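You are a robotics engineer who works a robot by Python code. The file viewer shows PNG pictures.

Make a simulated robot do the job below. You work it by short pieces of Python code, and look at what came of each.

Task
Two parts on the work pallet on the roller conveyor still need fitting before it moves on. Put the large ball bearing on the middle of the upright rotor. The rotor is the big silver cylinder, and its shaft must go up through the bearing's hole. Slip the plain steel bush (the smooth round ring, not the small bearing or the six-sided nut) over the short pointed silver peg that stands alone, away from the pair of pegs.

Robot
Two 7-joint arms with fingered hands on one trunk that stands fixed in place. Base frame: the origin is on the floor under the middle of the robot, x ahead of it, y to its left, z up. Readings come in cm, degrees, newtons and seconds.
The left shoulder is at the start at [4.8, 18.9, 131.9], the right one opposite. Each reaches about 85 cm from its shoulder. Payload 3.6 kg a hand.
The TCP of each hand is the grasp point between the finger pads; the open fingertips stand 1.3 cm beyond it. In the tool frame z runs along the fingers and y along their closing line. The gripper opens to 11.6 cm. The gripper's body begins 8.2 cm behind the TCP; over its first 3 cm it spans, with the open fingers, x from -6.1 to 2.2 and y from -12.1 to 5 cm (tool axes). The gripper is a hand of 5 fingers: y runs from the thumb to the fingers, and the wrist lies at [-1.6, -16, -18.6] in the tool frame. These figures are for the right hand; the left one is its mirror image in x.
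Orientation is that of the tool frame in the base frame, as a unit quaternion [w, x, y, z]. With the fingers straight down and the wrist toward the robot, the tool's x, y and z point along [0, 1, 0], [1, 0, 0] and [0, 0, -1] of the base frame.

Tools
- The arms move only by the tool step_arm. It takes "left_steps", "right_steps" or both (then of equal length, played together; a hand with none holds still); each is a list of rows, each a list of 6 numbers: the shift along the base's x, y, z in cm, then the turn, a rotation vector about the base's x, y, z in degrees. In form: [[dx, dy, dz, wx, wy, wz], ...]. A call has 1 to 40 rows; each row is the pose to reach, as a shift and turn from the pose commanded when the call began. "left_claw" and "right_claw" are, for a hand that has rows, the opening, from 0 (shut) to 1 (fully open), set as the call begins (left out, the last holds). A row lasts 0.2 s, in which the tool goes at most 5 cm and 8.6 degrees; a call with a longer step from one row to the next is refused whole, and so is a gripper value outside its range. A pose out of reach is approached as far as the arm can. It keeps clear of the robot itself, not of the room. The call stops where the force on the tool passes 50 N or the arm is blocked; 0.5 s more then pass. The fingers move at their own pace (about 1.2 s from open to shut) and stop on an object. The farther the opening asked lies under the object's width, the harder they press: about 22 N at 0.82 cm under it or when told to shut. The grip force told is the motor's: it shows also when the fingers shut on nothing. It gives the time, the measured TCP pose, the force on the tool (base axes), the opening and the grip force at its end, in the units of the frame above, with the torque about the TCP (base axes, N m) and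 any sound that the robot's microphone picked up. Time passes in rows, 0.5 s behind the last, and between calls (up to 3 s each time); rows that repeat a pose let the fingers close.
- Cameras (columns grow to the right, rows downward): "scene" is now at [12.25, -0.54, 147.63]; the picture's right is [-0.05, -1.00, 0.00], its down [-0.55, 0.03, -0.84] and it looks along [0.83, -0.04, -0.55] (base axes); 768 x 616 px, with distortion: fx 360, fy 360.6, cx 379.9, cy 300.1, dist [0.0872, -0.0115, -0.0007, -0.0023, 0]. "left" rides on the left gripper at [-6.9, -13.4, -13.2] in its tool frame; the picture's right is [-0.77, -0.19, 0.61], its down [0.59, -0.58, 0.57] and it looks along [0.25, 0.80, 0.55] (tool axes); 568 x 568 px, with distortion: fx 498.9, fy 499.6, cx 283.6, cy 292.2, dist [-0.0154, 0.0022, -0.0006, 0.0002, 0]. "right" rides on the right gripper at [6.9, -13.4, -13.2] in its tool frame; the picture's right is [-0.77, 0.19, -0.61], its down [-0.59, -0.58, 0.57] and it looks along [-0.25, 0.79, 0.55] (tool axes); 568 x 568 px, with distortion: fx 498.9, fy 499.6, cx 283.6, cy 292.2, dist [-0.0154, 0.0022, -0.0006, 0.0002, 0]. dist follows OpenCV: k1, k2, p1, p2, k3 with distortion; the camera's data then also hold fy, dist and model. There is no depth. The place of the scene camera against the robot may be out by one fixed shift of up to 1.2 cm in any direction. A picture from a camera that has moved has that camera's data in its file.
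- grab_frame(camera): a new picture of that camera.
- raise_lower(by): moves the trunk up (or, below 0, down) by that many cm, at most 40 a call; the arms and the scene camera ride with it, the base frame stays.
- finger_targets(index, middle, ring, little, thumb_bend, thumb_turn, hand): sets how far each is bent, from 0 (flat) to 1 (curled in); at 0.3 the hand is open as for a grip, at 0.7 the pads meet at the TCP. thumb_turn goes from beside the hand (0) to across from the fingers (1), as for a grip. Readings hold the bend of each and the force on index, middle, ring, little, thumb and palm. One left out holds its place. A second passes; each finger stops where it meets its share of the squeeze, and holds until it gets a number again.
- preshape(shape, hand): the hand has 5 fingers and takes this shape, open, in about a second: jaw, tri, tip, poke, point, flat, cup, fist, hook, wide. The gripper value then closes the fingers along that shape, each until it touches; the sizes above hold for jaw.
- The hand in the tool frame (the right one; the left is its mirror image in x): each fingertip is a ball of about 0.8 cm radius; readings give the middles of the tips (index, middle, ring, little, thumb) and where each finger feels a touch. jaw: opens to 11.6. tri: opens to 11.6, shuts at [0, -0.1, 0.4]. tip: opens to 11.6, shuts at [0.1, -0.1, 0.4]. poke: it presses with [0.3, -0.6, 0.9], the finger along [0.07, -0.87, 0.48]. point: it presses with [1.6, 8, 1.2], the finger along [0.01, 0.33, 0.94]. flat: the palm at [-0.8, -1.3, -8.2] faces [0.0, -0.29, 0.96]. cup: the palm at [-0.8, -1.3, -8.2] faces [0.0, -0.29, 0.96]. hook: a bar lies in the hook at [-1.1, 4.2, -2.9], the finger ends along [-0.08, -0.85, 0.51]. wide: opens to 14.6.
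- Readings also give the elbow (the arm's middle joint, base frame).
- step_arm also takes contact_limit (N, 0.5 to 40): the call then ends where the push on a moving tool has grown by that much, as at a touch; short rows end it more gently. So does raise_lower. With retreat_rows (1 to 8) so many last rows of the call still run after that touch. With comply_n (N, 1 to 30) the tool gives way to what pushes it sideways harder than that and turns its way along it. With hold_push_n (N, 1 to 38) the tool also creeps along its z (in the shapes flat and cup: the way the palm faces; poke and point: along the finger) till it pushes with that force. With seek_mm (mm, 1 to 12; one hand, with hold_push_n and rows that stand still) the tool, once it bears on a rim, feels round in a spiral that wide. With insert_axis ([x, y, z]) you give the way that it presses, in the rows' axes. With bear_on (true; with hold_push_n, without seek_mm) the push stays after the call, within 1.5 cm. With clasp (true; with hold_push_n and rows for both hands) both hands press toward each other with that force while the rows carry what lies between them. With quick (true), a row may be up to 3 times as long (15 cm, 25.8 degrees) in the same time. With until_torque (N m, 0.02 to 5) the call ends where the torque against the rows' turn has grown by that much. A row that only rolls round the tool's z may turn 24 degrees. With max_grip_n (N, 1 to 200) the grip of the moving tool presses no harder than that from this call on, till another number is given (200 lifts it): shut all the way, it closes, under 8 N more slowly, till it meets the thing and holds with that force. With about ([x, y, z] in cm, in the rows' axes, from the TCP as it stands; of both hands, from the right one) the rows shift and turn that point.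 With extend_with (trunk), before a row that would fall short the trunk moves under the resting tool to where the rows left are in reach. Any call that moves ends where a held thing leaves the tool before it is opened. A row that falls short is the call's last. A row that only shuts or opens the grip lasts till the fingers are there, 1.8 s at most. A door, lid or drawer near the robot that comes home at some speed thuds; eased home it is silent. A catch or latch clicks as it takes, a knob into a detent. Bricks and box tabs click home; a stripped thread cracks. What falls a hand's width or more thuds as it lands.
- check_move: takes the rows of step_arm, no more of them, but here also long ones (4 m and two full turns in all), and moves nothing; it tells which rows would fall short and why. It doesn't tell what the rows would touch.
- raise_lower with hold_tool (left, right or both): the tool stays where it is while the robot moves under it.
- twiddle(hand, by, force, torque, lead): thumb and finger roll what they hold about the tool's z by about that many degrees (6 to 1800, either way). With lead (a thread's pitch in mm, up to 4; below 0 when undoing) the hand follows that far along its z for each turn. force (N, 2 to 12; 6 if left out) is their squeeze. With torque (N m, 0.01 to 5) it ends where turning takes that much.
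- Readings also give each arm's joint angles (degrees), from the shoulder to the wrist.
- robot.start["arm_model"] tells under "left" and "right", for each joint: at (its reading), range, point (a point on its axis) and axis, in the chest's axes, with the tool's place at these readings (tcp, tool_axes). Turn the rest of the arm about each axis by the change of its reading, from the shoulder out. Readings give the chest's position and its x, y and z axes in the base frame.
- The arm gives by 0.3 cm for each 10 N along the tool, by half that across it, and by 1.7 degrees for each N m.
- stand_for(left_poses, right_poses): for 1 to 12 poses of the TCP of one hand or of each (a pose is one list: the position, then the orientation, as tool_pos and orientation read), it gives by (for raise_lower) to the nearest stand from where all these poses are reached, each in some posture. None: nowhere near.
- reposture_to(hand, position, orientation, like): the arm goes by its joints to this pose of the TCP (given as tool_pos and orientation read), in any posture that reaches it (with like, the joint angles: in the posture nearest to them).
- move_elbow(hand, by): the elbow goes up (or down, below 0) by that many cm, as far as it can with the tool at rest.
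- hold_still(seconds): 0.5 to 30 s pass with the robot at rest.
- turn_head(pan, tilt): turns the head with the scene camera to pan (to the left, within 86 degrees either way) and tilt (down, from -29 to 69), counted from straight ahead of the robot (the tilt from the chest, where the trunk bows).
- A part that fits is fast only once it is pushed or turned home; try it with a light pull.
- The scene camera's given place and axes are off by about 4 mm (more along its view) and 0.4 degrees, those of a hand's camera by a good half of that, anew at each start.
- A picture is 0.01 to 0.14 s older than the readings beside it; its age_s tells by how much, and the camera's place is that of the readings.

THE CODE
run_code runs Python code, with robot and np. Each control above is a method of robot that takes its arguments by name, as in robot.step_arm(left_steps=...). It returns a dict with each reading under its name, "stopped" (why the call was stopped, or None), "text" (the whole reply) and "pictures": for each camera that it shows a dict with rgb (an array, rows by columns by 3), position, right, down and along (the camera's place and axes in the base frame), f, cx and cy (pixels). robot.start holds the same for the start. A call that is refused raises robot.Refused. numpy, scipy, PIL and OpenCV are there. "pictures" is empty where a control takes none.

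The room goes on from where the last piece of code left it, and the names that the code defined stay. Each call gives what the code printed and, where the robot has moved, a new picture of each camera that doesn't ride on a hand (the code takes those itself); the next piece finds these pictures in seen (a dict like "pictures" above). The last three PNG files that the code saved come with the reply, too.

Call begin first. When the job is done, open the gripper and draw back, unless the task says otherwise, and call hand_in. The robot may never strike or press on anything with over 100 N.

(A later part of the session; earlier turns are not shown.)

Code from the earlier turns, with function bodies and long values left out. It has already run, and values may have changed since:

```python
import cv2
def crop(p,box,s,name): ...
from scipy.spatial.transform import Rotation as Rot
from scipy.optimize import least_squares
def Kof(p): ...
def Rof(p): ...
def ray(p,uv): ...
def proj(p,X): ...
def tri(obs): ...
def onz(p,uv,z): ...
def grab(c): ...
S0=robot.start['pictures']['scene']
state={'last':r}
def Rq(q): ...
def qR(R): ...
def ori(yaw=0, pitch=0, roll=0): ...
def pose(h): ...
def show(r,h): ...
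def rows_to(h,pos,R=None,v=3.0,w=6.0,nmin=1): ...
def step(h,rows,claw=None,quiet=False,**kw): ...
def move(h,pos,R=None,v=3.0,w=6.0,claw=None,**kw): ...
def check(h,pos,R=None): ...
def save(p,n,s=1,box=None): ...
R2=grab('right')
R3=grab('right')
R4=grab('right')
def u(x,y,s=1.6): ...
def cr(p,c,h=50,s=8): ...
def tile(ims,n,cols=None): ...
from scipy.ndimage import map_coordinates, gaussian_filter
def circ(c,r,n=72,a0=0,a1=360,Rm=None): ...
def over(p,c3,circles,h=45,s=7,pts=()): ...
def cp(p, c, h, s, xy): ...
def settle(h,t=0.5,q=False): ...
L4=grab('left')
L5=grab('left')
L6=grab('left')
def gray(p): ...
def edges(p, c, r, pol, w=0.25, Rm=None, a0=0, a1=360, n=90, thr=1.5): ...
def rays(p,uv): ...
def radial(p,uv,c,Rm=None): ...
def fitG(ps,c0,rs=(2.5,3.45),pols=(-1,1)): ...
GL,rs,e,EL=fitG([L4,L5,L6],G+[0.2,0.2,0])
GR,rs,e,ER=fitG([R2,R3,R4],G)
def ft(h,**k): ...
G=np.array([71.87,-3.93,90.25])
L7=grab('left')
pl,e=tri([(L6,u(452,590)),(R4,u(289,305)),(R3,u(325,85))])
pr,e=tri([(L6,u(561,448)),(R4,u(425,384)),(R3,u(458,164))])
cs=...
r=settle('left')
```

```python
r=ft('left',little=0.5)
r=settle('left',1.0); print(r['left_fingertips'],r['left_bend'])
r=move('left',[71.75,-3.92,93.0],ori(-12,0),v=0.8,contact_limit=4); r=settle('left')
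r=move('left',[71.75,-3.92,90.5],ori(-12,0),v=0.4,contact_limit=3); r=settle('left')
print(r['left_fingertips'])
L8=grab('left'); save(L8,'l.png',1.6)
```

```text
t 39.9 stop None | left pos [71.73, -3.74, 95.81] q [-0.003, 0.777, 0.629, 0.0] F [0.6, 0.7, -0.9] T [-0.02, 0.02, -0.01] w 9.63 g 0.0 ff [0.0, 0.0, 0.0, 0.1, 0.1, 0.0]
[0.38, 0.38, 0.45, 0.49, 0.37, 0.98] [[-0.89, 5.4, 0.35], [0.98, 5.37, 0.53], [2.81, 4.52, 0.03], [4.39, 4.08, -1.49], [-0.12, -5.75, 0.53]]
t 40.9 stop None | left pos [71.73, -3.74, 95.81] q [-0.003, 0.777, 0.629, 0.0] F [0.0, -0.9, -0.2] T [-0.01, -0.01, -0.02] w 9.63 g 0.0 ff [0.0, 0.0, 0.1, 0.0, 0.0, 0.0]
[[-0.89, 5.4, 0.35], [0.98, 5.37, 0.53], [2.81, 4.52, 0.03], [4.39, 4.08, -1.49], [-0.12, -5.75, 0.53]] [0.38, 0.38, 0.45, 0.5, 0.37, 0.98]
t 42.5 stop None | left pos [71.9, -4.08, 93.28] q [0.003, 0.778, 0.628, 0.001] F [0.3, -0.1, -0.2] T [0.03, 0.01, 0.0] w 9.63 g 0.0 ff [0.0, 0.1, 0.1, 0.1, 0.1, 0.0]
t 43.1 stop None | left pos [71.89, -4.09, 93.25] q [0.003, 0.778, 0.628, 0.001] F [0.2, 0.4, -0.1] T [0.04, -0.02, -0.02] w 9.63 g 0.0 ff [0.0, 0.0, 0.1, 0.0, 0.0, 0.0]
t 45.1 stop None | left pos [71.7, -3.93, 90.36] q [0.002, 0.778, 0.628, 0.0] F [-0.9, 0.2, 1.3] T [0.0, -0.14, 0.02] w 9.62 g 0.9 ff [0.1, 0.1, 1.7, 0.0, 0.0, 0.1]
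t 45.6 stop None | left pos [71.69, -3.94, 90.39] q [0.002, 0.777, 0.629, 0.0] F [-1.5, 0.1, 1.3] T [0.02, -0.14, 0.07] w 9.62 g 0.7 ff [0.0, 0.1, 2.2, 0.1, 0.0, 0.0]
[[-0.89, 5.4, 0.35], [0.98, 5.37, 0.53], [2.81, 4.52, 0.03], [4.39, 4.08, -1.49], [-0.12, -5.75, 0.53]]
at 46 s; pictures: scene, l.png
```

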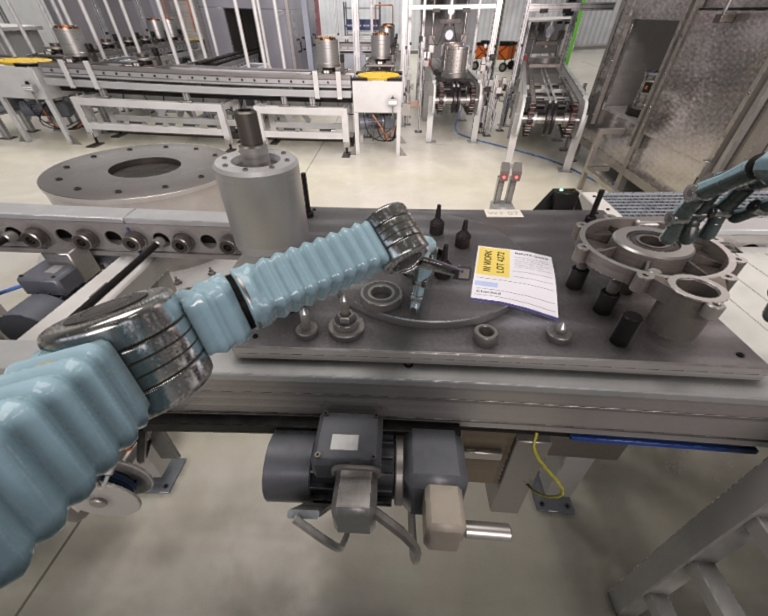

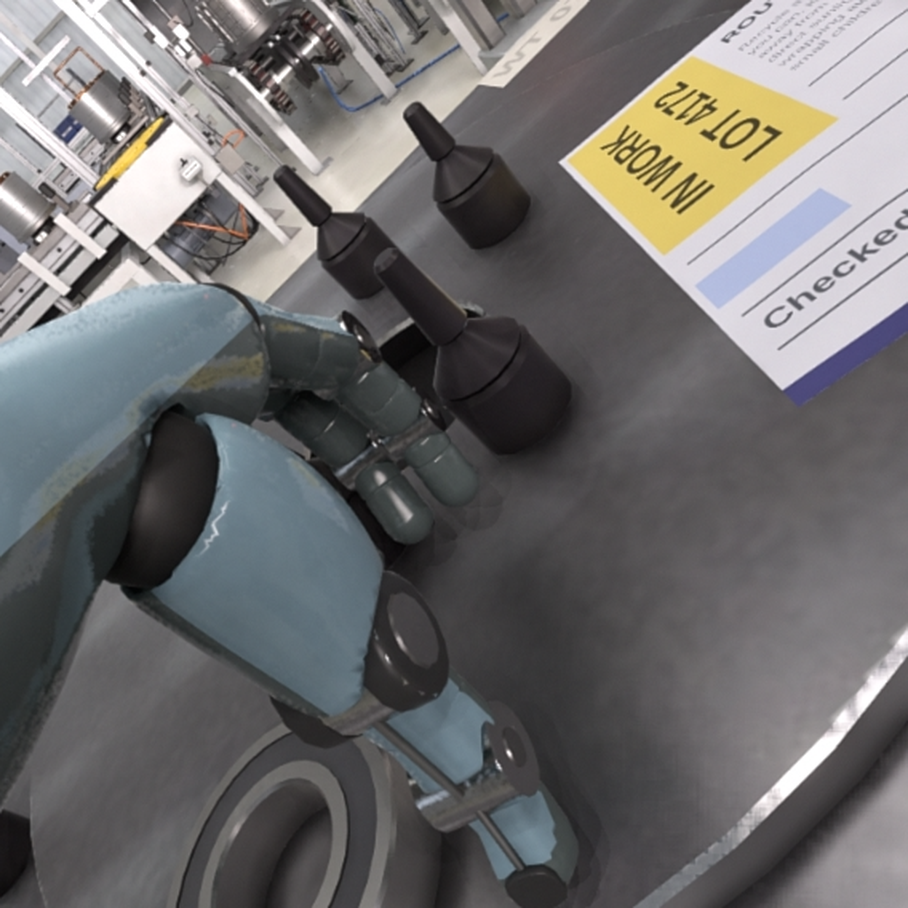

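```python
print(r['text'])
r=move('left',[71.3,-3.9,101],ori(-12,0),v=1.5,contact_limit=8); r=settle('left')
Sx=robot.grab_frame(camera='scene')['pictures']['scene']
save(Sx,'a.png',3,(220,200,620,380))
```

```text
time_s: 45.6
left_tool_pos: [71.69, -3.94, 90.39]
left_orientation: [0.002, 0.777, 0.629, 0.0]
left_force: [-1.5, 0.1, 1.3]
left_mean force: [-1.05, 0.17, 1.63]
left_ft_torque: [0.02, -0.14, 0.07]
left_gripper_width: 9.62
left_grasp_force: 0.7
left_shape: fingers
left_bend: [0.38, 0.38, 0.45, 0.5, 0.37, 0.98]
left_finger forces: [0.0, 0.1, 2.2, 0.1, 0.0, 0.0]
left_fingertips: [[-0.89, 5.4, 0.35], [0.98, 5.37, 0.53], [2.81, 4.52, 0.03], [4.39, 4.08, -1.49], [-0.12, -5.75, 0.53]]
left_touch: [-, -, [3.12, 6.65, -1.4], -, -]
left_joint angles: [74.6, 25.4, -56.3, 70.3, 33.3, -60.4, 50.3]
left_elbow: [37.01, 22.75, 107.51]
right_tool_pos: [47.81, -30.29, 111.15]
right_orientation: [-0.001, 0.707, 0.707, 0.0]
right_force: [-0.5, 0.5, -0.1]
right_mean force: [-0.07, 0.3, 0.12]
right_ft_torque: [-0.01, -0.01, 0.01]
right_gripper_width: 11.6
right_grasp_force: 0.1
right_shape: jaw
right_bend: [0.3, 0.3, 0.3, 0.3, 0.3, 0.98]
right_finger forces: [0.1, 0.0, 0.1, 0.1, 0.1, 0.0]
right_fingertips: [[0.97, 6.57, 0.56], [-0.96, 6.57, 0.5], [-2.82, 6.59, 0.0], [-4.43, 6.64, -1.96], [-0.01, -6.63, 0.43]]
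right_joint angles: [25.1, 89.1, 13.2, 127.7, 74.8, -80.1, 44.9]
right_elbow: [12.69, -49.77, 116.92]
trunk travel left (down, up): [-35.0, 41.2]
chest position: [3.4, -0.18, 115.91]
chest axes: [[0.9934, 0.0001, -0.1144], [0.0, 1.0, 0.0004], [0.1144, -0.0003, 0.9934]]
head pan, tilt: [3.0, 38.1]
t 50.2 stop None | left pos [71.26, -4.02, 101.03] q [-0.004, 0.778, 0.629, 0.001] F [-0.4, 0.8, -0.7] T [-0.02, 0.01, 0.01] w 9.62 g 0.0 ff [0.0, 0.0, 0.0, 0.0, 0.0, 0.1]
t 50.7 stop None | left pos [71.26, -4.03, 101.03] q [-0.004, 0.778, 0.629, 0.001] F [-0.6, 0.7, 1.1] T [0.0, -0.01, 0.04] w 9.62 g 0.0 ff [0.0, 0.1, 0.1, 0.0, 0.0, 0.0]
at 51 s; pictures: scene, a.png
```

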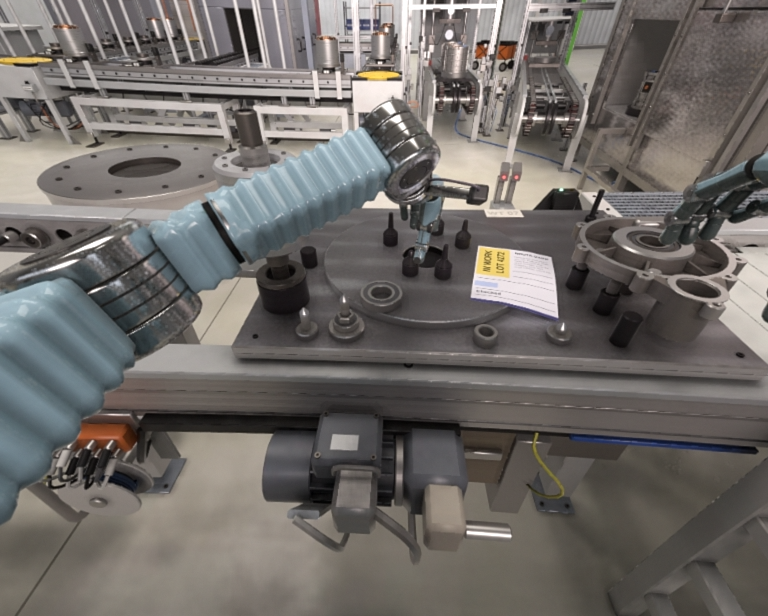

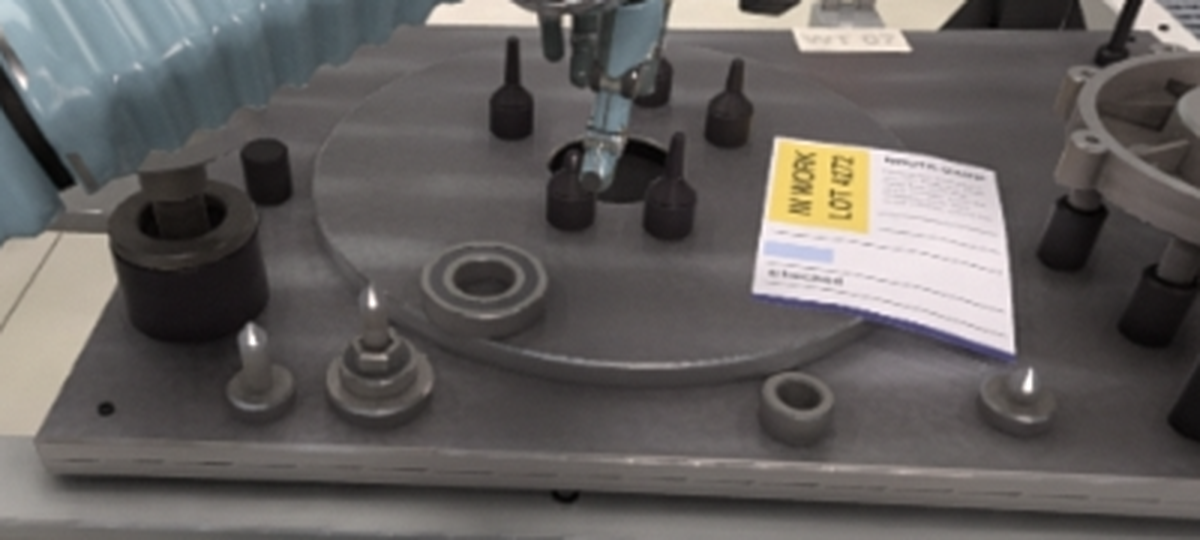

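```python
g0=onz(Sx,(381.3,292.3),90.25); print(g0, onz(Sx,(420.3,287.7),90.25))
r=move('left',[63,6,103],ori(0,0),v=2); r=settle('left')
L9=grab('left')
r=move('left',[70,4.5,100],ori(0,0),v=2); r=settle('left'); print(r['left_elbow'])
L10=grab('left')
save(L9,'l.png',1.6); save(L10,'l2.png',1.6)
```

```text
[70.7   3.14 90.25] [72.59 -4.4  90.25]
t 52.6 stop None | left pos [62.86, 6.03, 103.27] q [0.003, 0.705, 0.71, 0.002] F [-0.1, 0.1, -0.8] T [0.0, -0.01, -0.01] w 9.62 g 0.0 ff [0.0, 0.0, 0.0, 0.1, 0.0, 0.0]
t 53.1 stop None | left pos [62.75, 5.99, 103.14] q [0.003, 0.706, 0.708, -0.001] F [-0.1, -0.8, 0.3] T [0.01, -0.02, 0.03] w 9.62 g 0.0 ff [0.0, 0.1, 0.0, 0.1, 0.0, 0.0]
t 54.5 stop None | left pos [70.12, 4.54, 99.77] q [-0.002, 0.706, 0.708, 0.001] F [-0.8, 0.8, -0.4] T [-0.02, -0.01, 0.01] w 9.62 g 0.1 ff [0.1, 0.0, 0.0, 0.0, 0.0, 0.1]
t 55.0 stop None | left pos [70.12, 4.55, 99.74] q [-0.002, 0.706, 0.708, 0.001] F [-0.4, 0.3, 0.0] T [0.0, 0.01, -0.02] w 9.62 g 0.0 ff [0.1, 0.0, 0.0, 0.0, 0.1, 0.0]
[37.12, 28.49, 111.63]
at 55 s; pictures: scene, l.png, l2.png
```

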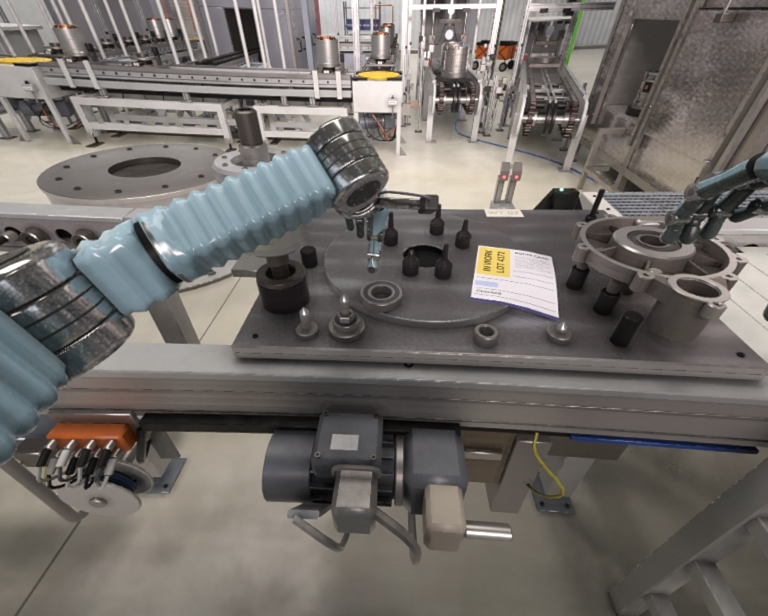

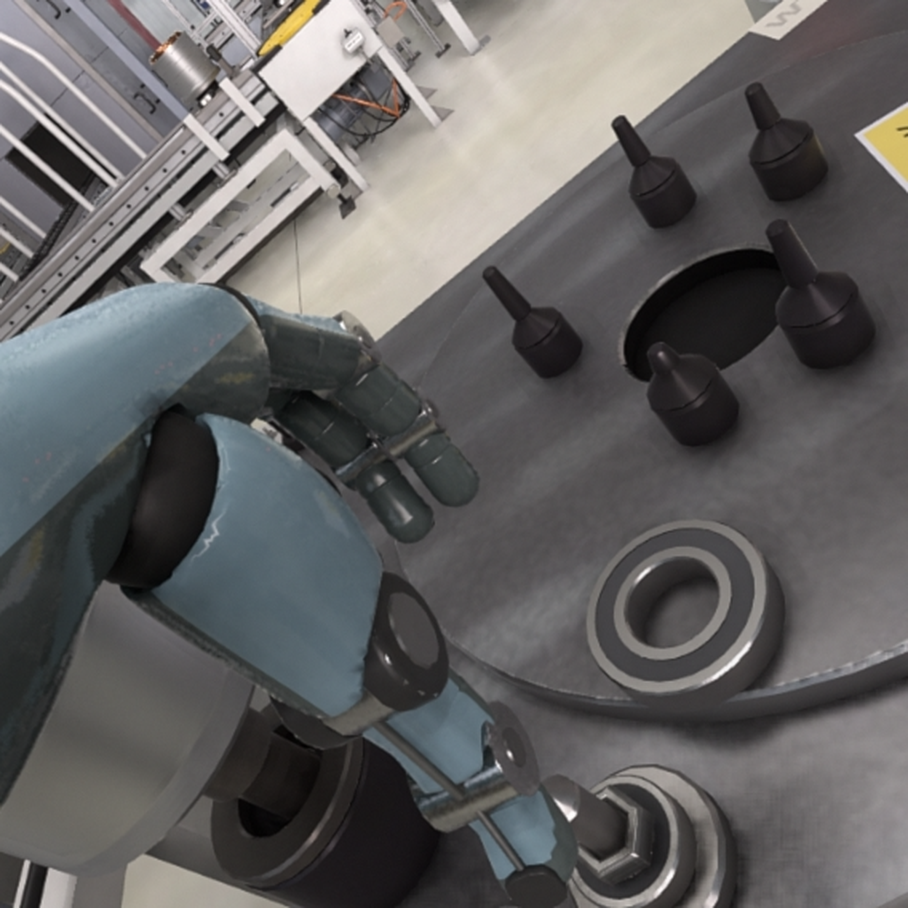

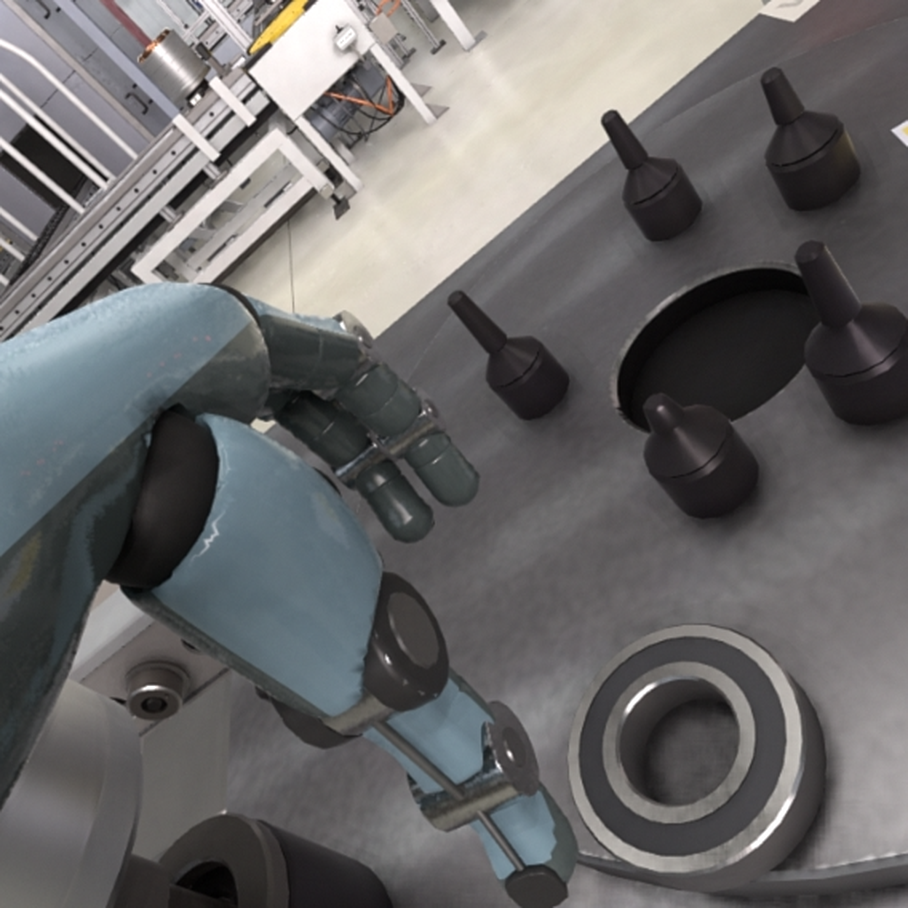

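```python
g1,e=tri([(L9,u(679,602)),(L10,u(685,740))]);print(g1,e)
G2,rs,e,_=fitG([L9,L10],g1);print(G2,rs,e)
for p in (L9,L10):
    Ee=[edges(p,G2,r_,pl,0.2) for r_,pl in zip(rs,(-1,1))]
    f=least_squares(lambda x:np.concatenate([radial(p,e,[x[0],x[1],90.39])-x[2+k] for k,e in enumerate(Ee)]),[70,3,2.5,3.45],loss='soft_l1',f_scale=0.02);print(f.x)
print('nut peg', onz(L9,u(645,836),89), onz(Sx,(345.5,316),90))
print('nut peg tip',tri([(Sx,(343.7,295)),(S0,(318,384)),(L9,u(548,778))]))
```

```text
[69.88  3.11 90.49] [0.02, 0.02]
[69.96  3.33 90.74] [np.float64(2.493619137780744), np.float64(3.3878609520001106)] 0.029513601009584223
[70.26  3.43  2.53  3.44]
[70.15  3.38  2.53  3.43]
nut peg [63.26  8.56 89.  ] [63.69  9.17 90.  ]
nut peg tip (array([63.58,  9.04, 94.64]), [0.18, 0.14, 0.07])
at 55 s; pictures: none, as the robot has not moved
```

```python
G=np.array([70.2,3.38,90.25])
r=ft('left',index=0.36,middle=0.36,ring=0.40,thumb_bend=0.36)
r=move('left',[G[0],G[1],93],ori(4,0),v=1.5); r=settle('left')
L11=grab('left')
r=move('left',[G[0],G[1],90.3],ori(4,0),v=0.45,contact_limit=3); r=settle('left')
L12=grab('left')
cs=[circ(G,3.9),circ(G,2.0)]
tile([over(p,G,cs,150,2.5 if 0 else 3) for p in (L11,L12)],'a.png')
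print(r['left_fingertips'],r['left_touch'])
```

```text
t 56.0 stop None | left pos [70.13, 4.55, 99.74] q [-0.002, 0.706, 0.708, 0.001] F [0.1, 0.8, 1.2] T [0.02, 0.0, -0.03] w 10.88 g 0.0 ff [0.1, 0.0, 0.0, 0.0, 0.1, 0.1]
[0.36, 0.36, 0.4, 0.5, 0.37, 0.98] [[-0.9, 5.68, 0.41], [1.0, 5.66, 0.51], [2.83, 5.16, -0.06], [4.39, 4.08, -1.49], [-0.02, -6.62, 0.31]]
t 57.5 stop None | left pos [70.21, 3.32, 93.07] q [0.0, 0.681, 0.732, -0.003] F [-0.4, -0.6, -0.1] T [0.0, -0.01, 0.01] w 10.88 g 0.2 ff [0.1, 0.1, 0.0, 0.1, 0.0, 0.0]
t 58.0 stop None | left pos [70.13, 3.17, 93.08] q [0.0, 0.681, 0.732, -0.003] F [0.1, 0.3, -0.6] T [-0.01, -0.02, -0.03] w 10.86 g 0.1 ff [0.0, 0.0, 0.1, 0.0, 0.0, 0.0]
t 59.8 stop None | left pos [70.33, 3.85, 90.36] q [0.002, 0.681, 0.732, 0.001] F [-0.1, 0.2, -1.1] T [0.01, 0.01, 0.01] w 10.87 g 0.0 ff [0.0, 0.1, 0.0, 0.0, 0.0, 0.1]
t 60.3 stop None | left pos [70.32, 3.86, 90.37] q [0.002, 0.681, 0.732, 0.001] F [-0.2, -0.9, 0.2] T [0.02, 0.04, -0.02] w 10.87 g 0.1 ff [0.0, 0.0, 0.0, 0.0, 0.1, 0.0]
Traceback (most recent call last):
  File "code20", line 10, in <module>
    print(r['left_fingertips'],r['left_touch'])
                               ~^^^^^^^^^^^^^^
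KeyError: 'left_touch'
at 60 s; pictures: scene, a.png
```

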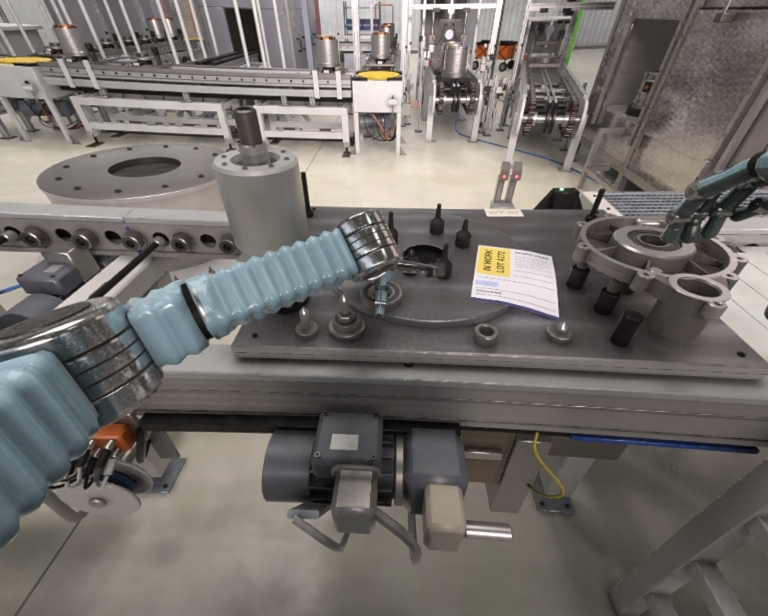

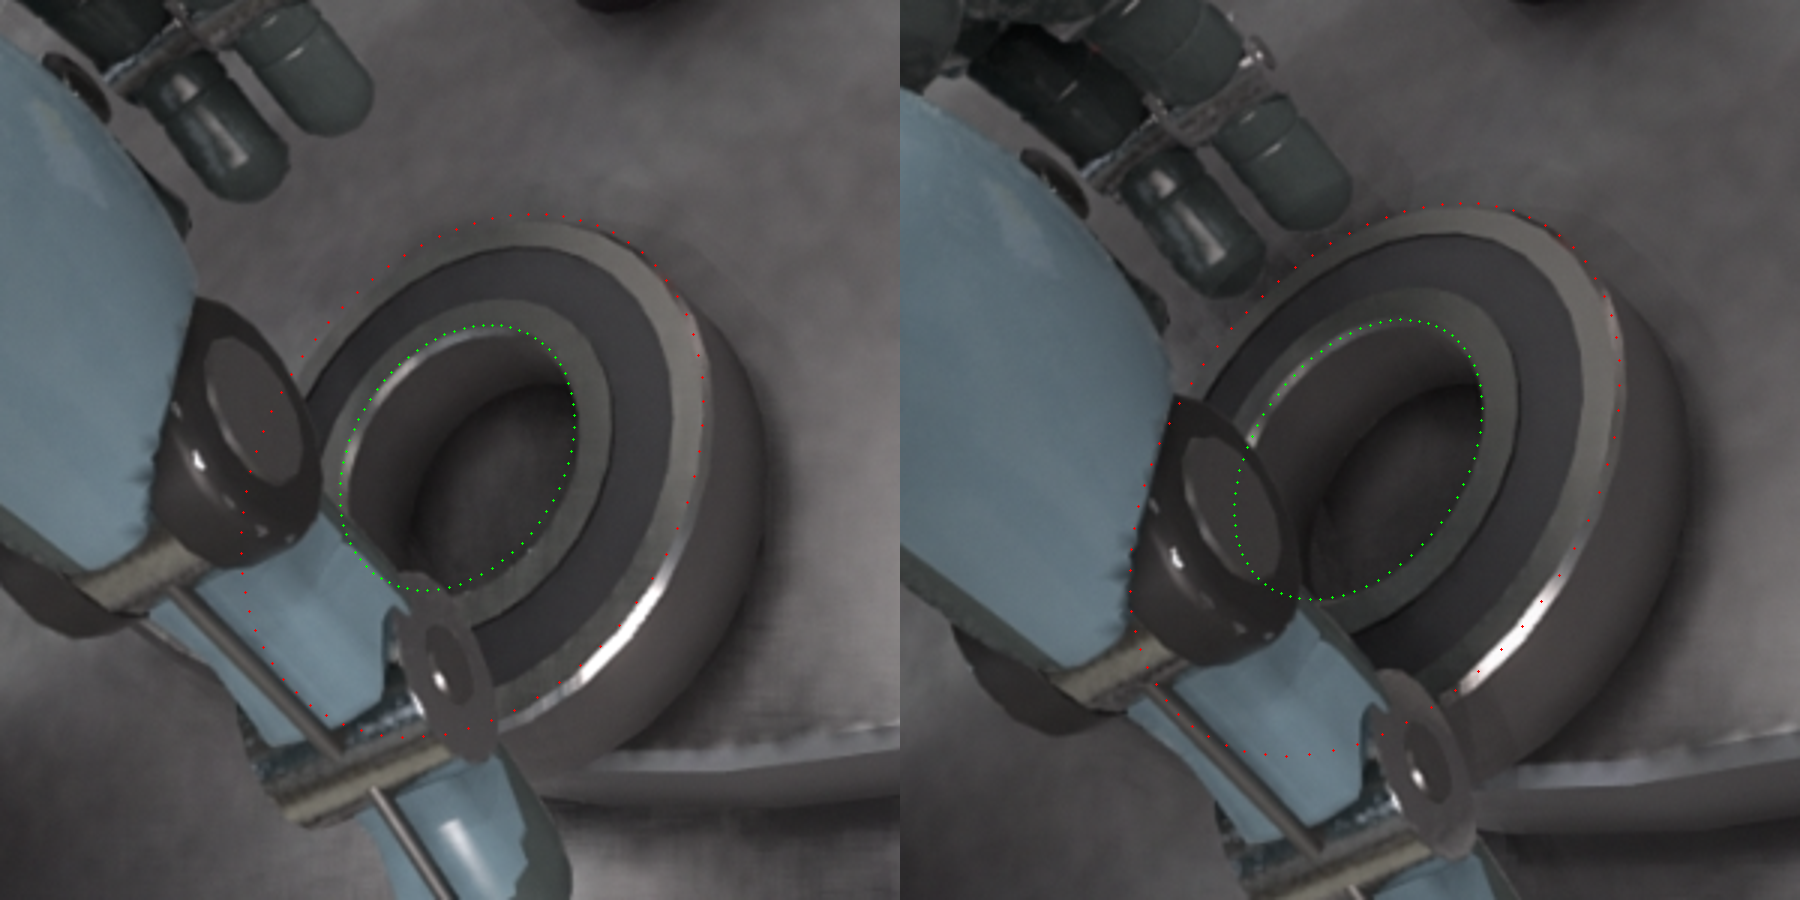

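```python
print(r['left_fingertips'],r['left_bend'])
r=step('left',[[-0.05,-0.2,0,0,0,0],[-0.1,-0.4,0,0,0,0]]); r=settle('left')
r=step('left',[[0,0,-0.1*(i+1),0,0,0] for i in range(11)],contact_limit=2.5); r=settle('left'); print(r.get('left_touch'),r['left_mean force'])
```

```text
[[-0.9, 5.68, 0.41], [1.0, 5.66, 0.51], [2.83, 5.16, -0.06], [4.39, 4.08, -1.49], [-0.02, -6.62, 0.31]] [0.36, 0.36, 0.4, 0.5, 0.37, 0.98]
t 61.2 stop None | left pos [70.18, 3.49, 90.41] q [0.002, 0.681, 0.732, 0.001] F [0.1, 0.0, -0.3] T [0.01, 0.01, -0.03] w 10.86 g 0.0 ff [0.0, 0.1, 0.0, 0.1, 0.1, 0.1]
t 61.7 stop None | left pos [70.19, 3.51, 90.41] q [0.002, 0.681, 0.732, 0.001] F [-0.3, 0.6, 0.1] T [-0.01, 0.02, 0.02] w 10.93 g 0.1 ff [0.0, 0.1, 0.0, 0.0, 0.0, 0.0]
t 64.3 stop stopped in row 11 (left hand): the force on the tool changed by as much as was asked; the commanded pose now lies on the row's line, as far along as the tool got | left pos [70.44, 3.16, 89.67] q [0.003, 0.681, 0.732, 0.003] F [0.3, -0.3, 1.8] T [0.03, -0.09, 0.03] w 10.85 g 0.2 ff [0.0, 1.5, 0.1, 0.1, 0.0, 0.0]
t 64.8 stop None | left pos [70.43, 3.15, 89.67] q [0.003, 0.681, 0.732, 0.003] F [0.7, 0.1, 2.1] T [0.0, -0.07, -0.03] w 10.92 g 0.9 ff [0.0, 1.8, 0.1, 0.0, 0.0, 0.0]
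[None, [1.04, 5.85, 1.39], None, None, None] [0.14, 0.55, 1.59]
at 65 s; pictures: scene
```

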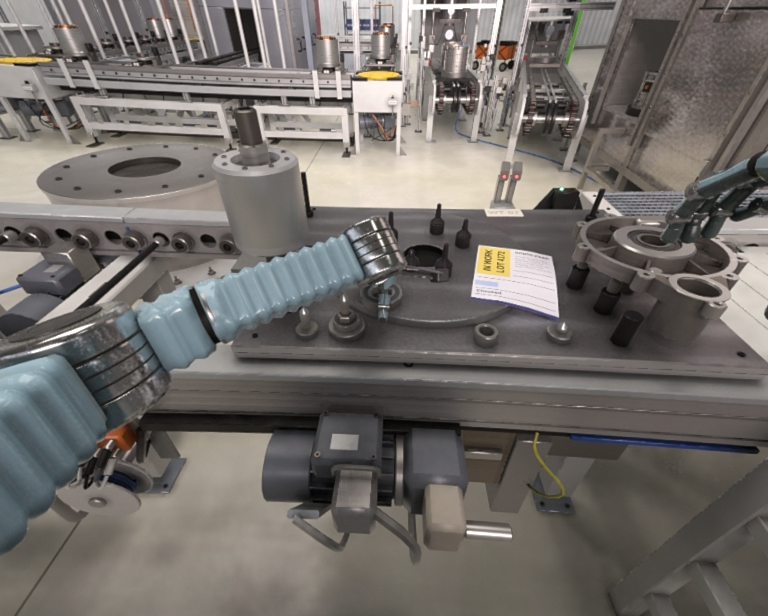

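```python
r=step('left',[[-0.05,0.05,0.15,0,0,0],[-0.1,0.1,0.3,0,0,0]]); r=settle('left')
def nudge(h,pos,R=None,tol=0.12,n=3,gain=0.8):
    for i in range(n):
        p,R0_=pose(h); d=np.array(pos,float)-p
        rv=np.zeros(3) if R is None else np.degrees((R*R0_.inv()).as_rotvec())
        if np.abs(d).max()<tol and np.abs(rv).max()<0.6: break
        row=list(map(float,np.r_[d,rv]*gain))
        step(h,[[a/2 for a in row],row,row],quiet=True); settle(h,q=True)
    show(state['last'],h)
nudge('left',[70.2,3.38,89.97])
```

```text
t 65.7 stop None | left pos [70.15, 3.31, 89.87] q [0.001, 0.682, 0.732, 0.001] F [-1.0, 0.6, 1.0] T [-0.03, -0.01, 0.0] w 10.92 g 0.1 ff [0.0, 0.1, 0.0, 0.0, 0.0, 0.0]
t 66.2 stop None | left pos [70.16, 3.32, 89.88] q [0.001, 0.682, 0.732, 0.001] F [0.0, 0.3, -0.4] T [0.0, -0.02, 0.02] w 10.91 g 0.1 ff [0.0, 0.0, 0.0, 0.0, 0.0, 0.1]
t 66.2 stop None | left pos [70.16, 3.32, 89.88] q [0.001, 0.682, 0.732, 0.001] F [0.0, 0.3, -0.4] T [0.0, -0.02, 0.02] w 10.91 g 0.1 ff [0.0, 0.0, 0.0, 0.0, 0.0, 0.1]
at 66 s; pictures: scene
```

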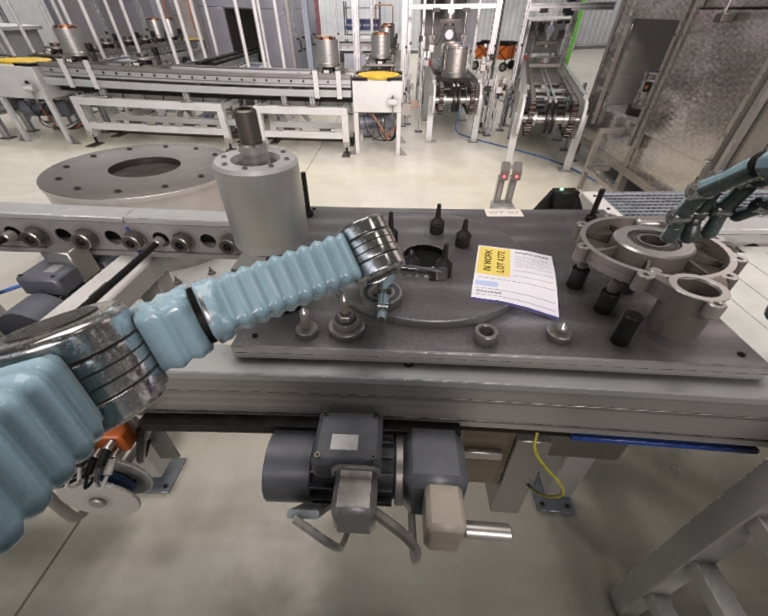

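```python
r=ft('left',index=0.62,middle=0.62,thumb_bend=0.62)
r=settle('left',1.0); print(r['left_fingertips'],r['left_bend'],r.get('left_touch'))
L13=grab('left'); save(L13,'l.png',1.6)
```

```text
t 67.3 stop None | left pos [70.21, 3.29, 89.83] q [0.003, 0.681, 0.732, 0.002] F [0.4, 1.6, 0.7] T [-0.01, -0.03, 0.02] w 7.83 g 17.6 ff [9.6, 8.8, 0.1, 0.0, 18.3, 0.1]
[0.45, 0.45, 0.4, 0.5, 0.37, 0.97] [[-1.2, 4.36, 0.71], [0.84, 4.39, 0.63], [2.83, 5.16, -0.06], [4.39, 4.08, -1.49], [-0.27, -4.99, 0.7]]
t 68.3 stop None | left pos [70.21, 3.3, 89.84] q [0.002, 0.681, 0.732, 0.001] F [0.1, 0.4, 1.9] T [-0.02, -0.08, 0.06] w 7.83 g 19.1 ff [9.9, 9.4, 0.0, 0.1, 18.8, 0.0]
[[-1.2, 4.36, 0.71], [0.84, 4.39, 0.63], [2.83, 5.16, -0.06], [4.39, 4.08, -1.49], [-0.27, -4.99, 0.7]] [0.45, 0.45, 0.4, 0.5, 0.37, 0.97] [[-1.07, 3.82, 0.66], [0.84, 3.94, 0.55], None, None, [-0.32, -4.02, -0.3]]
at 68 s; pictures: scene, l.png
```

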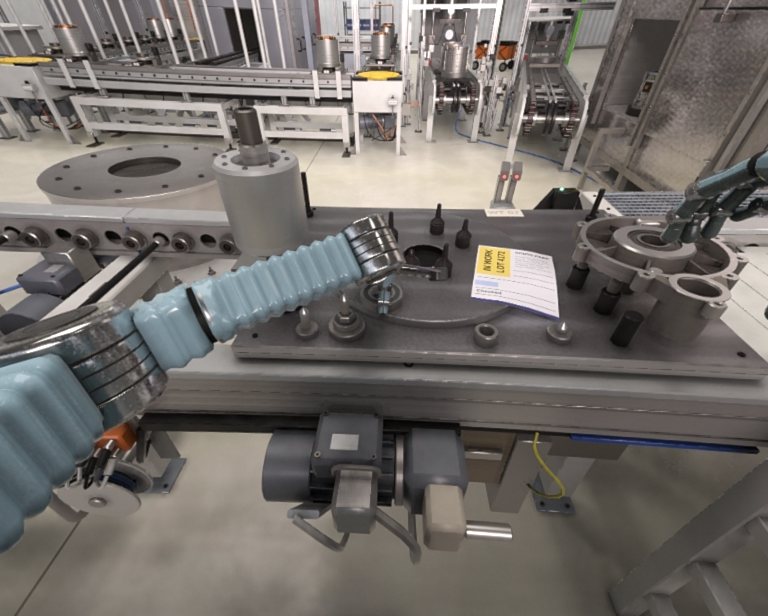

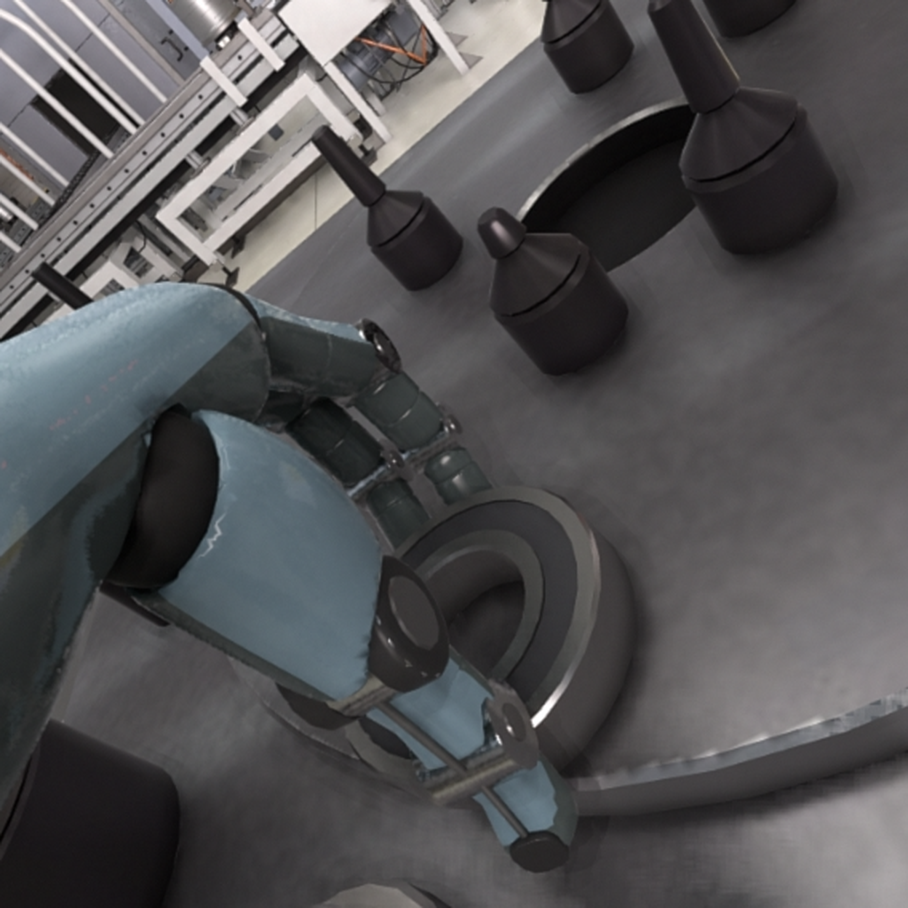

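```python
r=step('left',[[0,0,z,0,0,0] for z in (0.3,0.7,1.2,2,3,4,5,6,7,8)]); r=settle('left',1.0); print(r['left_fingertips'],r.get('left_touch'),r['left_mean force'])
L14=grab('left'); save(L14,'l.png',1.6)
def totool(h,X):
    p,R=pose(h); return R.inv().apply(np.array(X)-p)
def fromtool(h,x):
    p,R=pose(h); return p+R.apply(x)
c=fromtool('left',[0,0,-0.4])
tile([over(L14,c,[circ(c,3.45),circ(c,2.54)],120,5)],'a.png')
```

```text
t 70.7 stop None | left pos [70.22, 3.33, 98.1] q [0.001, 0.684, 0.729, 0.001] F [-0.4, -0.4, -3.6] T [0.02, -0.02, 0.03] w 7.83 g 18.0 ff [9.7, 9.0, 0.1, 0.0, 17.9, 0.0]
t 71.7 stop None | left pos [70.22, 3.31, 98.06] q [0.001, 0.684, 0.729, 0.001] F [-0.3, 0.4, -3.6] T [0.01, 0.0, 0.01] w 7.83 g 18.0 ff [9.7, 9.1, 0.1, 0.0, 17.9, 0.0]
[[-1.2, 4.36, 0.71], [0.84, 4.39, 0.63], [2.83, 5.16, -0.06], [4.39, 4.08, -1.49], [-0.27, -4.99, 0.7]] [[-1.09, 3.8, 0.63], [0.76, 3.87, 0.62], None, None, [-0.36, -4.04, -0.22]] [-0.19, -0.32, -3.73]
at 72 s; pictures: scene, l.png, a.png
```

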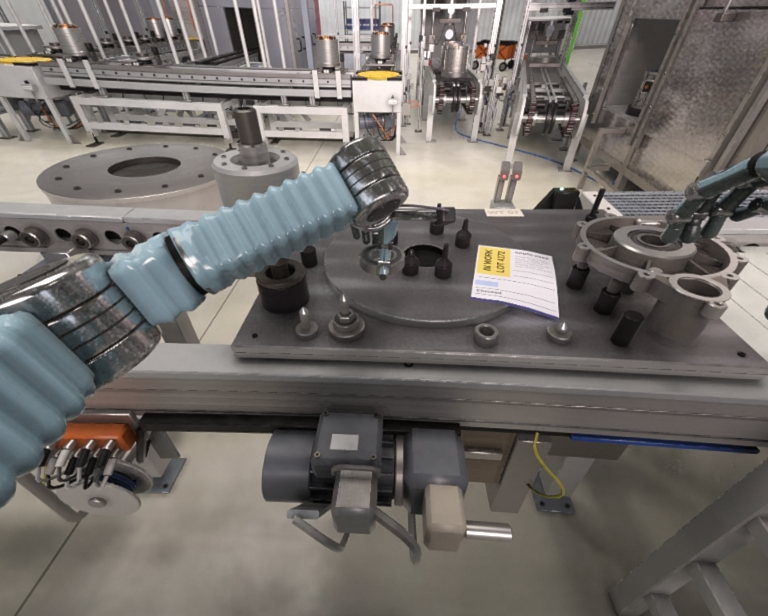

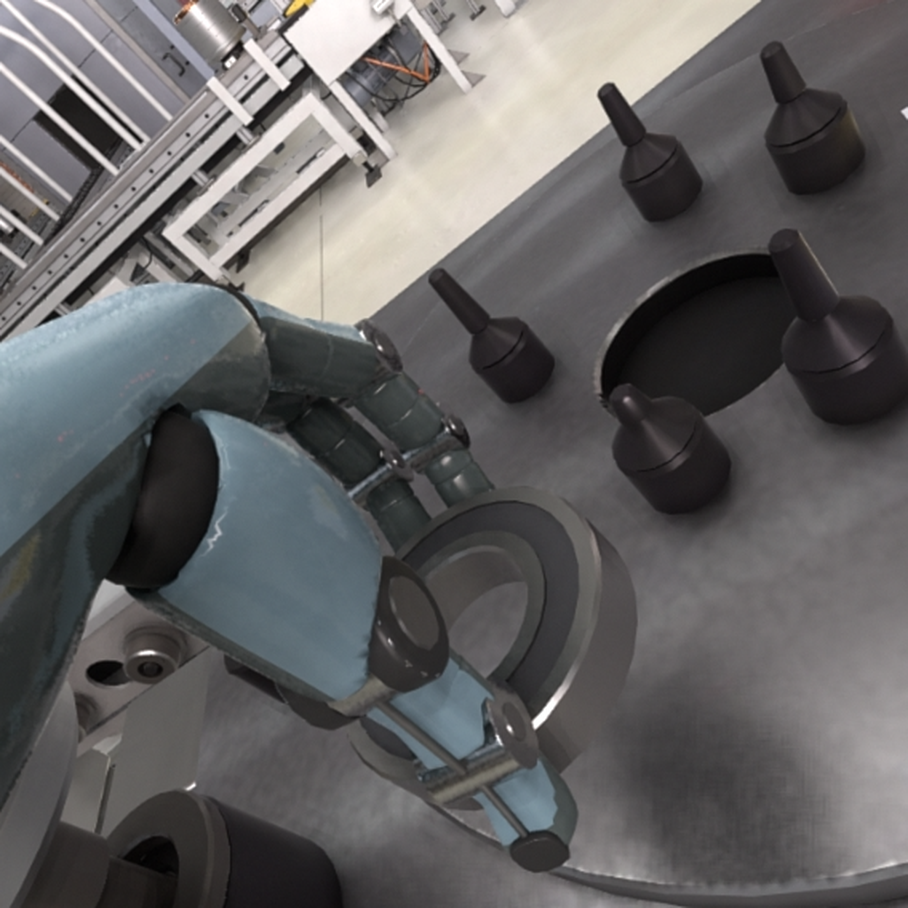

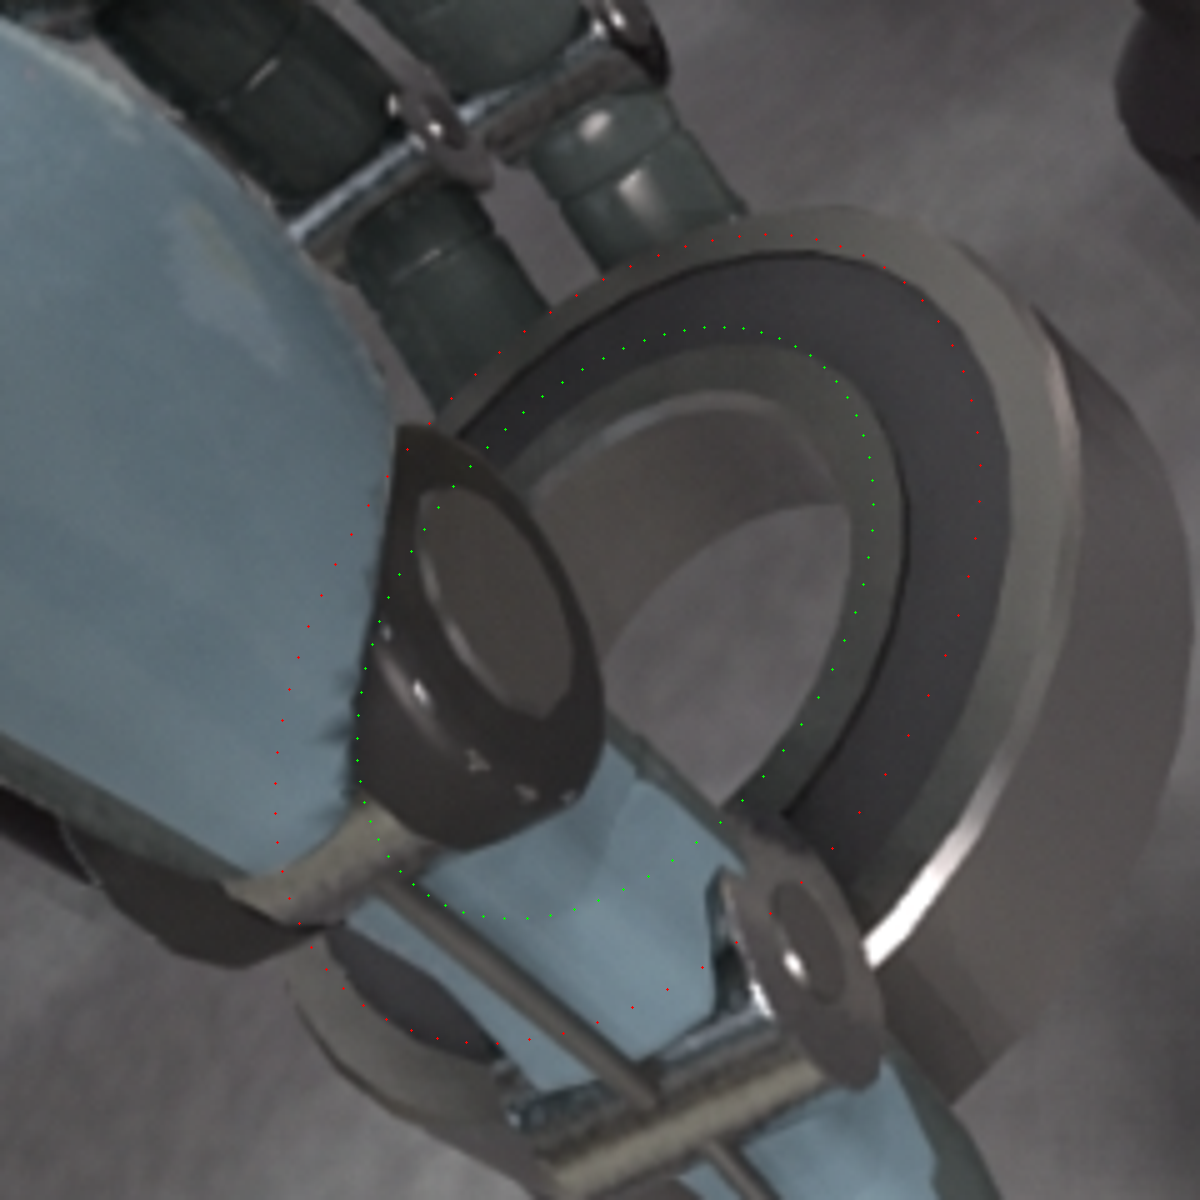

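```python
def inhand(p,h,c_tool,rs=(2.535,3.44),pols=(-1,1),arc=None,fixz=None,tilt=False):
    P,R=pose(h); c=np.array(c_tool,float); Rb=R
    tl=np.zeros(2)
    for it in range(4):
        Rm=R*Rot.from_rotvec([tl[0],tl[1],0])
        E=[np.vstack([edges(p,P+R.apply(c),r_,pl,w=0.3 if it<2 else 0.12,Rm=Rm,a0=a[0],a1=a[1],n=int((a[1]-a[0])/3),thr=1.0).reshape(-1,2) for a in ar]) for r_,pl,ar in zip(rs,pols,arc)]
        def res(x):
            cc=P+R.apply([x[0],x[1],x[2] if fixz is None else fixz])
            Rm=R*Rot.from_rotvec([x[3],x[4],0]) if tilt else R
            return np.concatenate([radial(p,e,cc,Rm)-r_ for e,r_ in zip(E,rs)])
        f=least_squares(res,np.r_[c,tl],loss='soft_l1',f_scale=0.01); c=f.x[:3].copy(); tl=f.x[3:]
        if fixz is not None: c[2]=fixz
    return c,np.degrees(tl),np.median(abs(f.fun)),[len(e) for e in E]
arcs=[[(75,235)],[(80,235),(285,305)]]
for kw in (dict(),dict(fixz=-0.45),dict(tilt=True)):
    print(inhand(L14,'left',[-0.25,-0.15,-0.4],arc=arcs,**kw))
r=move('left',[62,3,104],ori(0,0),v=1.5)
r=move('left',[60,6,126],ori(0,0),v=2); r=settle('left'); print(r['left_elbow'],r['left_joint angles'])
check('left',[71.6,22.4,125],ori(0))
check('left',[71.6,22.4,115],ori(0))
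```

```text
(array([-0.1 , -0.13, -0.2 ]), array([0., 0.]), np.float64(0.006460698128507136), [53, 54])
(array([-0.16, -0.42, -0.45]), array([0., 0.]), np.float64(0.015934585597779494), [53, 55])
(array([-0.16, -0.35, -0.4 ]), array([ 0.49, -0.36]), np.float64(0.005428817103775296), [53, 53])
t 73.5 stop None | left pos [61.94, 3.23, 103.8] q [0.001, 0.705, 0.71, -0.001] F [1.0, -0.3, -3.5] T [0.02, 0.02, -0.01] w 7.82 g 17.7 ff [9.5, 9.0, 0.0, 0.0, 17.5, 0.0]
t 76.4 stop None | left pos [60.14, 5.84, 126.0] q [-0.001, 0.708, 0.707, 0.004] F [0.3, 0.6, -3.3] T [0.02, -0.01, -0.01] w 7.78 g 18.0 ff [9.4, 8.9, 0.1, 0.0, 17.1, 0.0]
t 76.9 stop None | left pos [60.18, 5.87, 125.96] q [-0.001, 0.708, 0.707, 0.005] F [-0.3, -0.1, -3.4] T [-0.05, -0.02, 0.02] w 7.78 g 17.7 ff [9.4, 8.9, 0.0, 0.0, 17.1, 0.0]
[35.37, 29.29, 127.36] [105.8, 47.8, -43.7, 89.9, 61.4, -102.7, 54.6]
every row is in reach
left fingertips at the last pose, as now bent (base frame): [[75.7, 21.2, 124.4], [75.7, 23.3, 124.4], [76.6, 25.2, 125.0], [75.5, 26.8, 126.6], [66.4, 22.1, 124.4]]
every row is in reach
left fingertips at the last pose, as now bent (base frame): [[75.7, 21.2, 114.4], [75.7, 23.3, 114.4], [76.6, 25.2, 115.0], [75.5, 26.8, 116.6], [66.4, 22.1, 114.4]]
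at 77 s; pictures: scene
```

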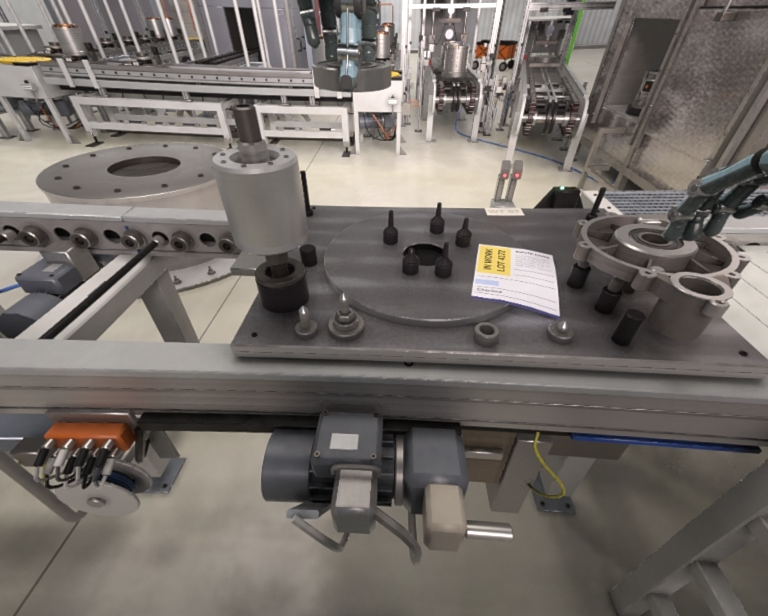

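```python
state['last']=robot.turn_head(pan=15,tilt=22)
r=move('left',[62,27,126],ori(0,0),v=2); r=settle('left'); print(r['left_elbow'],r['left_joint angles'])
L15=grab('left')
r=move('left',[69,26,126],ori(0,0),v=1.5); r=settle('left')
L16=grab('left')
C=np.array([71.61,22.43,0])
cs=[circ(C+[0,0,119.9],0.85),circ(C+[0,0,119.7],1.55),circ(C+[0,0,115.3],1.55),circ(C+[0,0,114.9],1.9),circ(C+[0,0,113.3],3.5),circ(C+[0,0,113.3],5.75)]
tile([over(p,C+[0,0,116],cs,110,4) for p in (L15,L16)],'a.png',2)
```

```text
t 81.5 stop None | left pos [61.79, 27.04, 126.22] q [0.0, 0.708, 0.706, -0.002] F [-1.0, 0.1, -4.0] T [-0.01, -0.06, 0.04] w 7.78 g 17.7 ff [9.4, 8.9, 0.1, 0.1, 16.9, 0.0]
t 82.0 stop None | left pos [61.77, 27.03, 126.26] q [0.0, 0.708, 0.706, -0.002] F [0.2, 0.7, -3.4] T [0.01, 0.01, 0.0] w 7.78 g 17.7 ff [9.3, 8.8, 0.0, 0.0, 16.9, 0.0]
[28.45, 40.68, 124.77] [92.3, 70.5, -33.1, 84.9, 70.2, -93.2, 29.6]
t 83.7 stop None | left pos [68.93, 25.9, 126.0] q [0.001, 0.706, 0.708, 0.0] F [0.1, -0.3, -3.6] T [-0.01, -0.06, -0.01] w 7.78 g 17.3 ff [9.3, 8.8, 0.1, 0.0, 16.8, 0.1]
t 84.2 stop None | left pos [68.92, 25.92, 125.98] q [0.001, 0.706, 0.708, 0.0] F [0.4, -0.2, -4.0] T [0.01, 0.0, -0.05] w 7.78 g 17.4 ff [9.3, 8.8, 0.0, 0.0, 16.6, 0.0]
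at 84 s; pictures: scene, a.png
```

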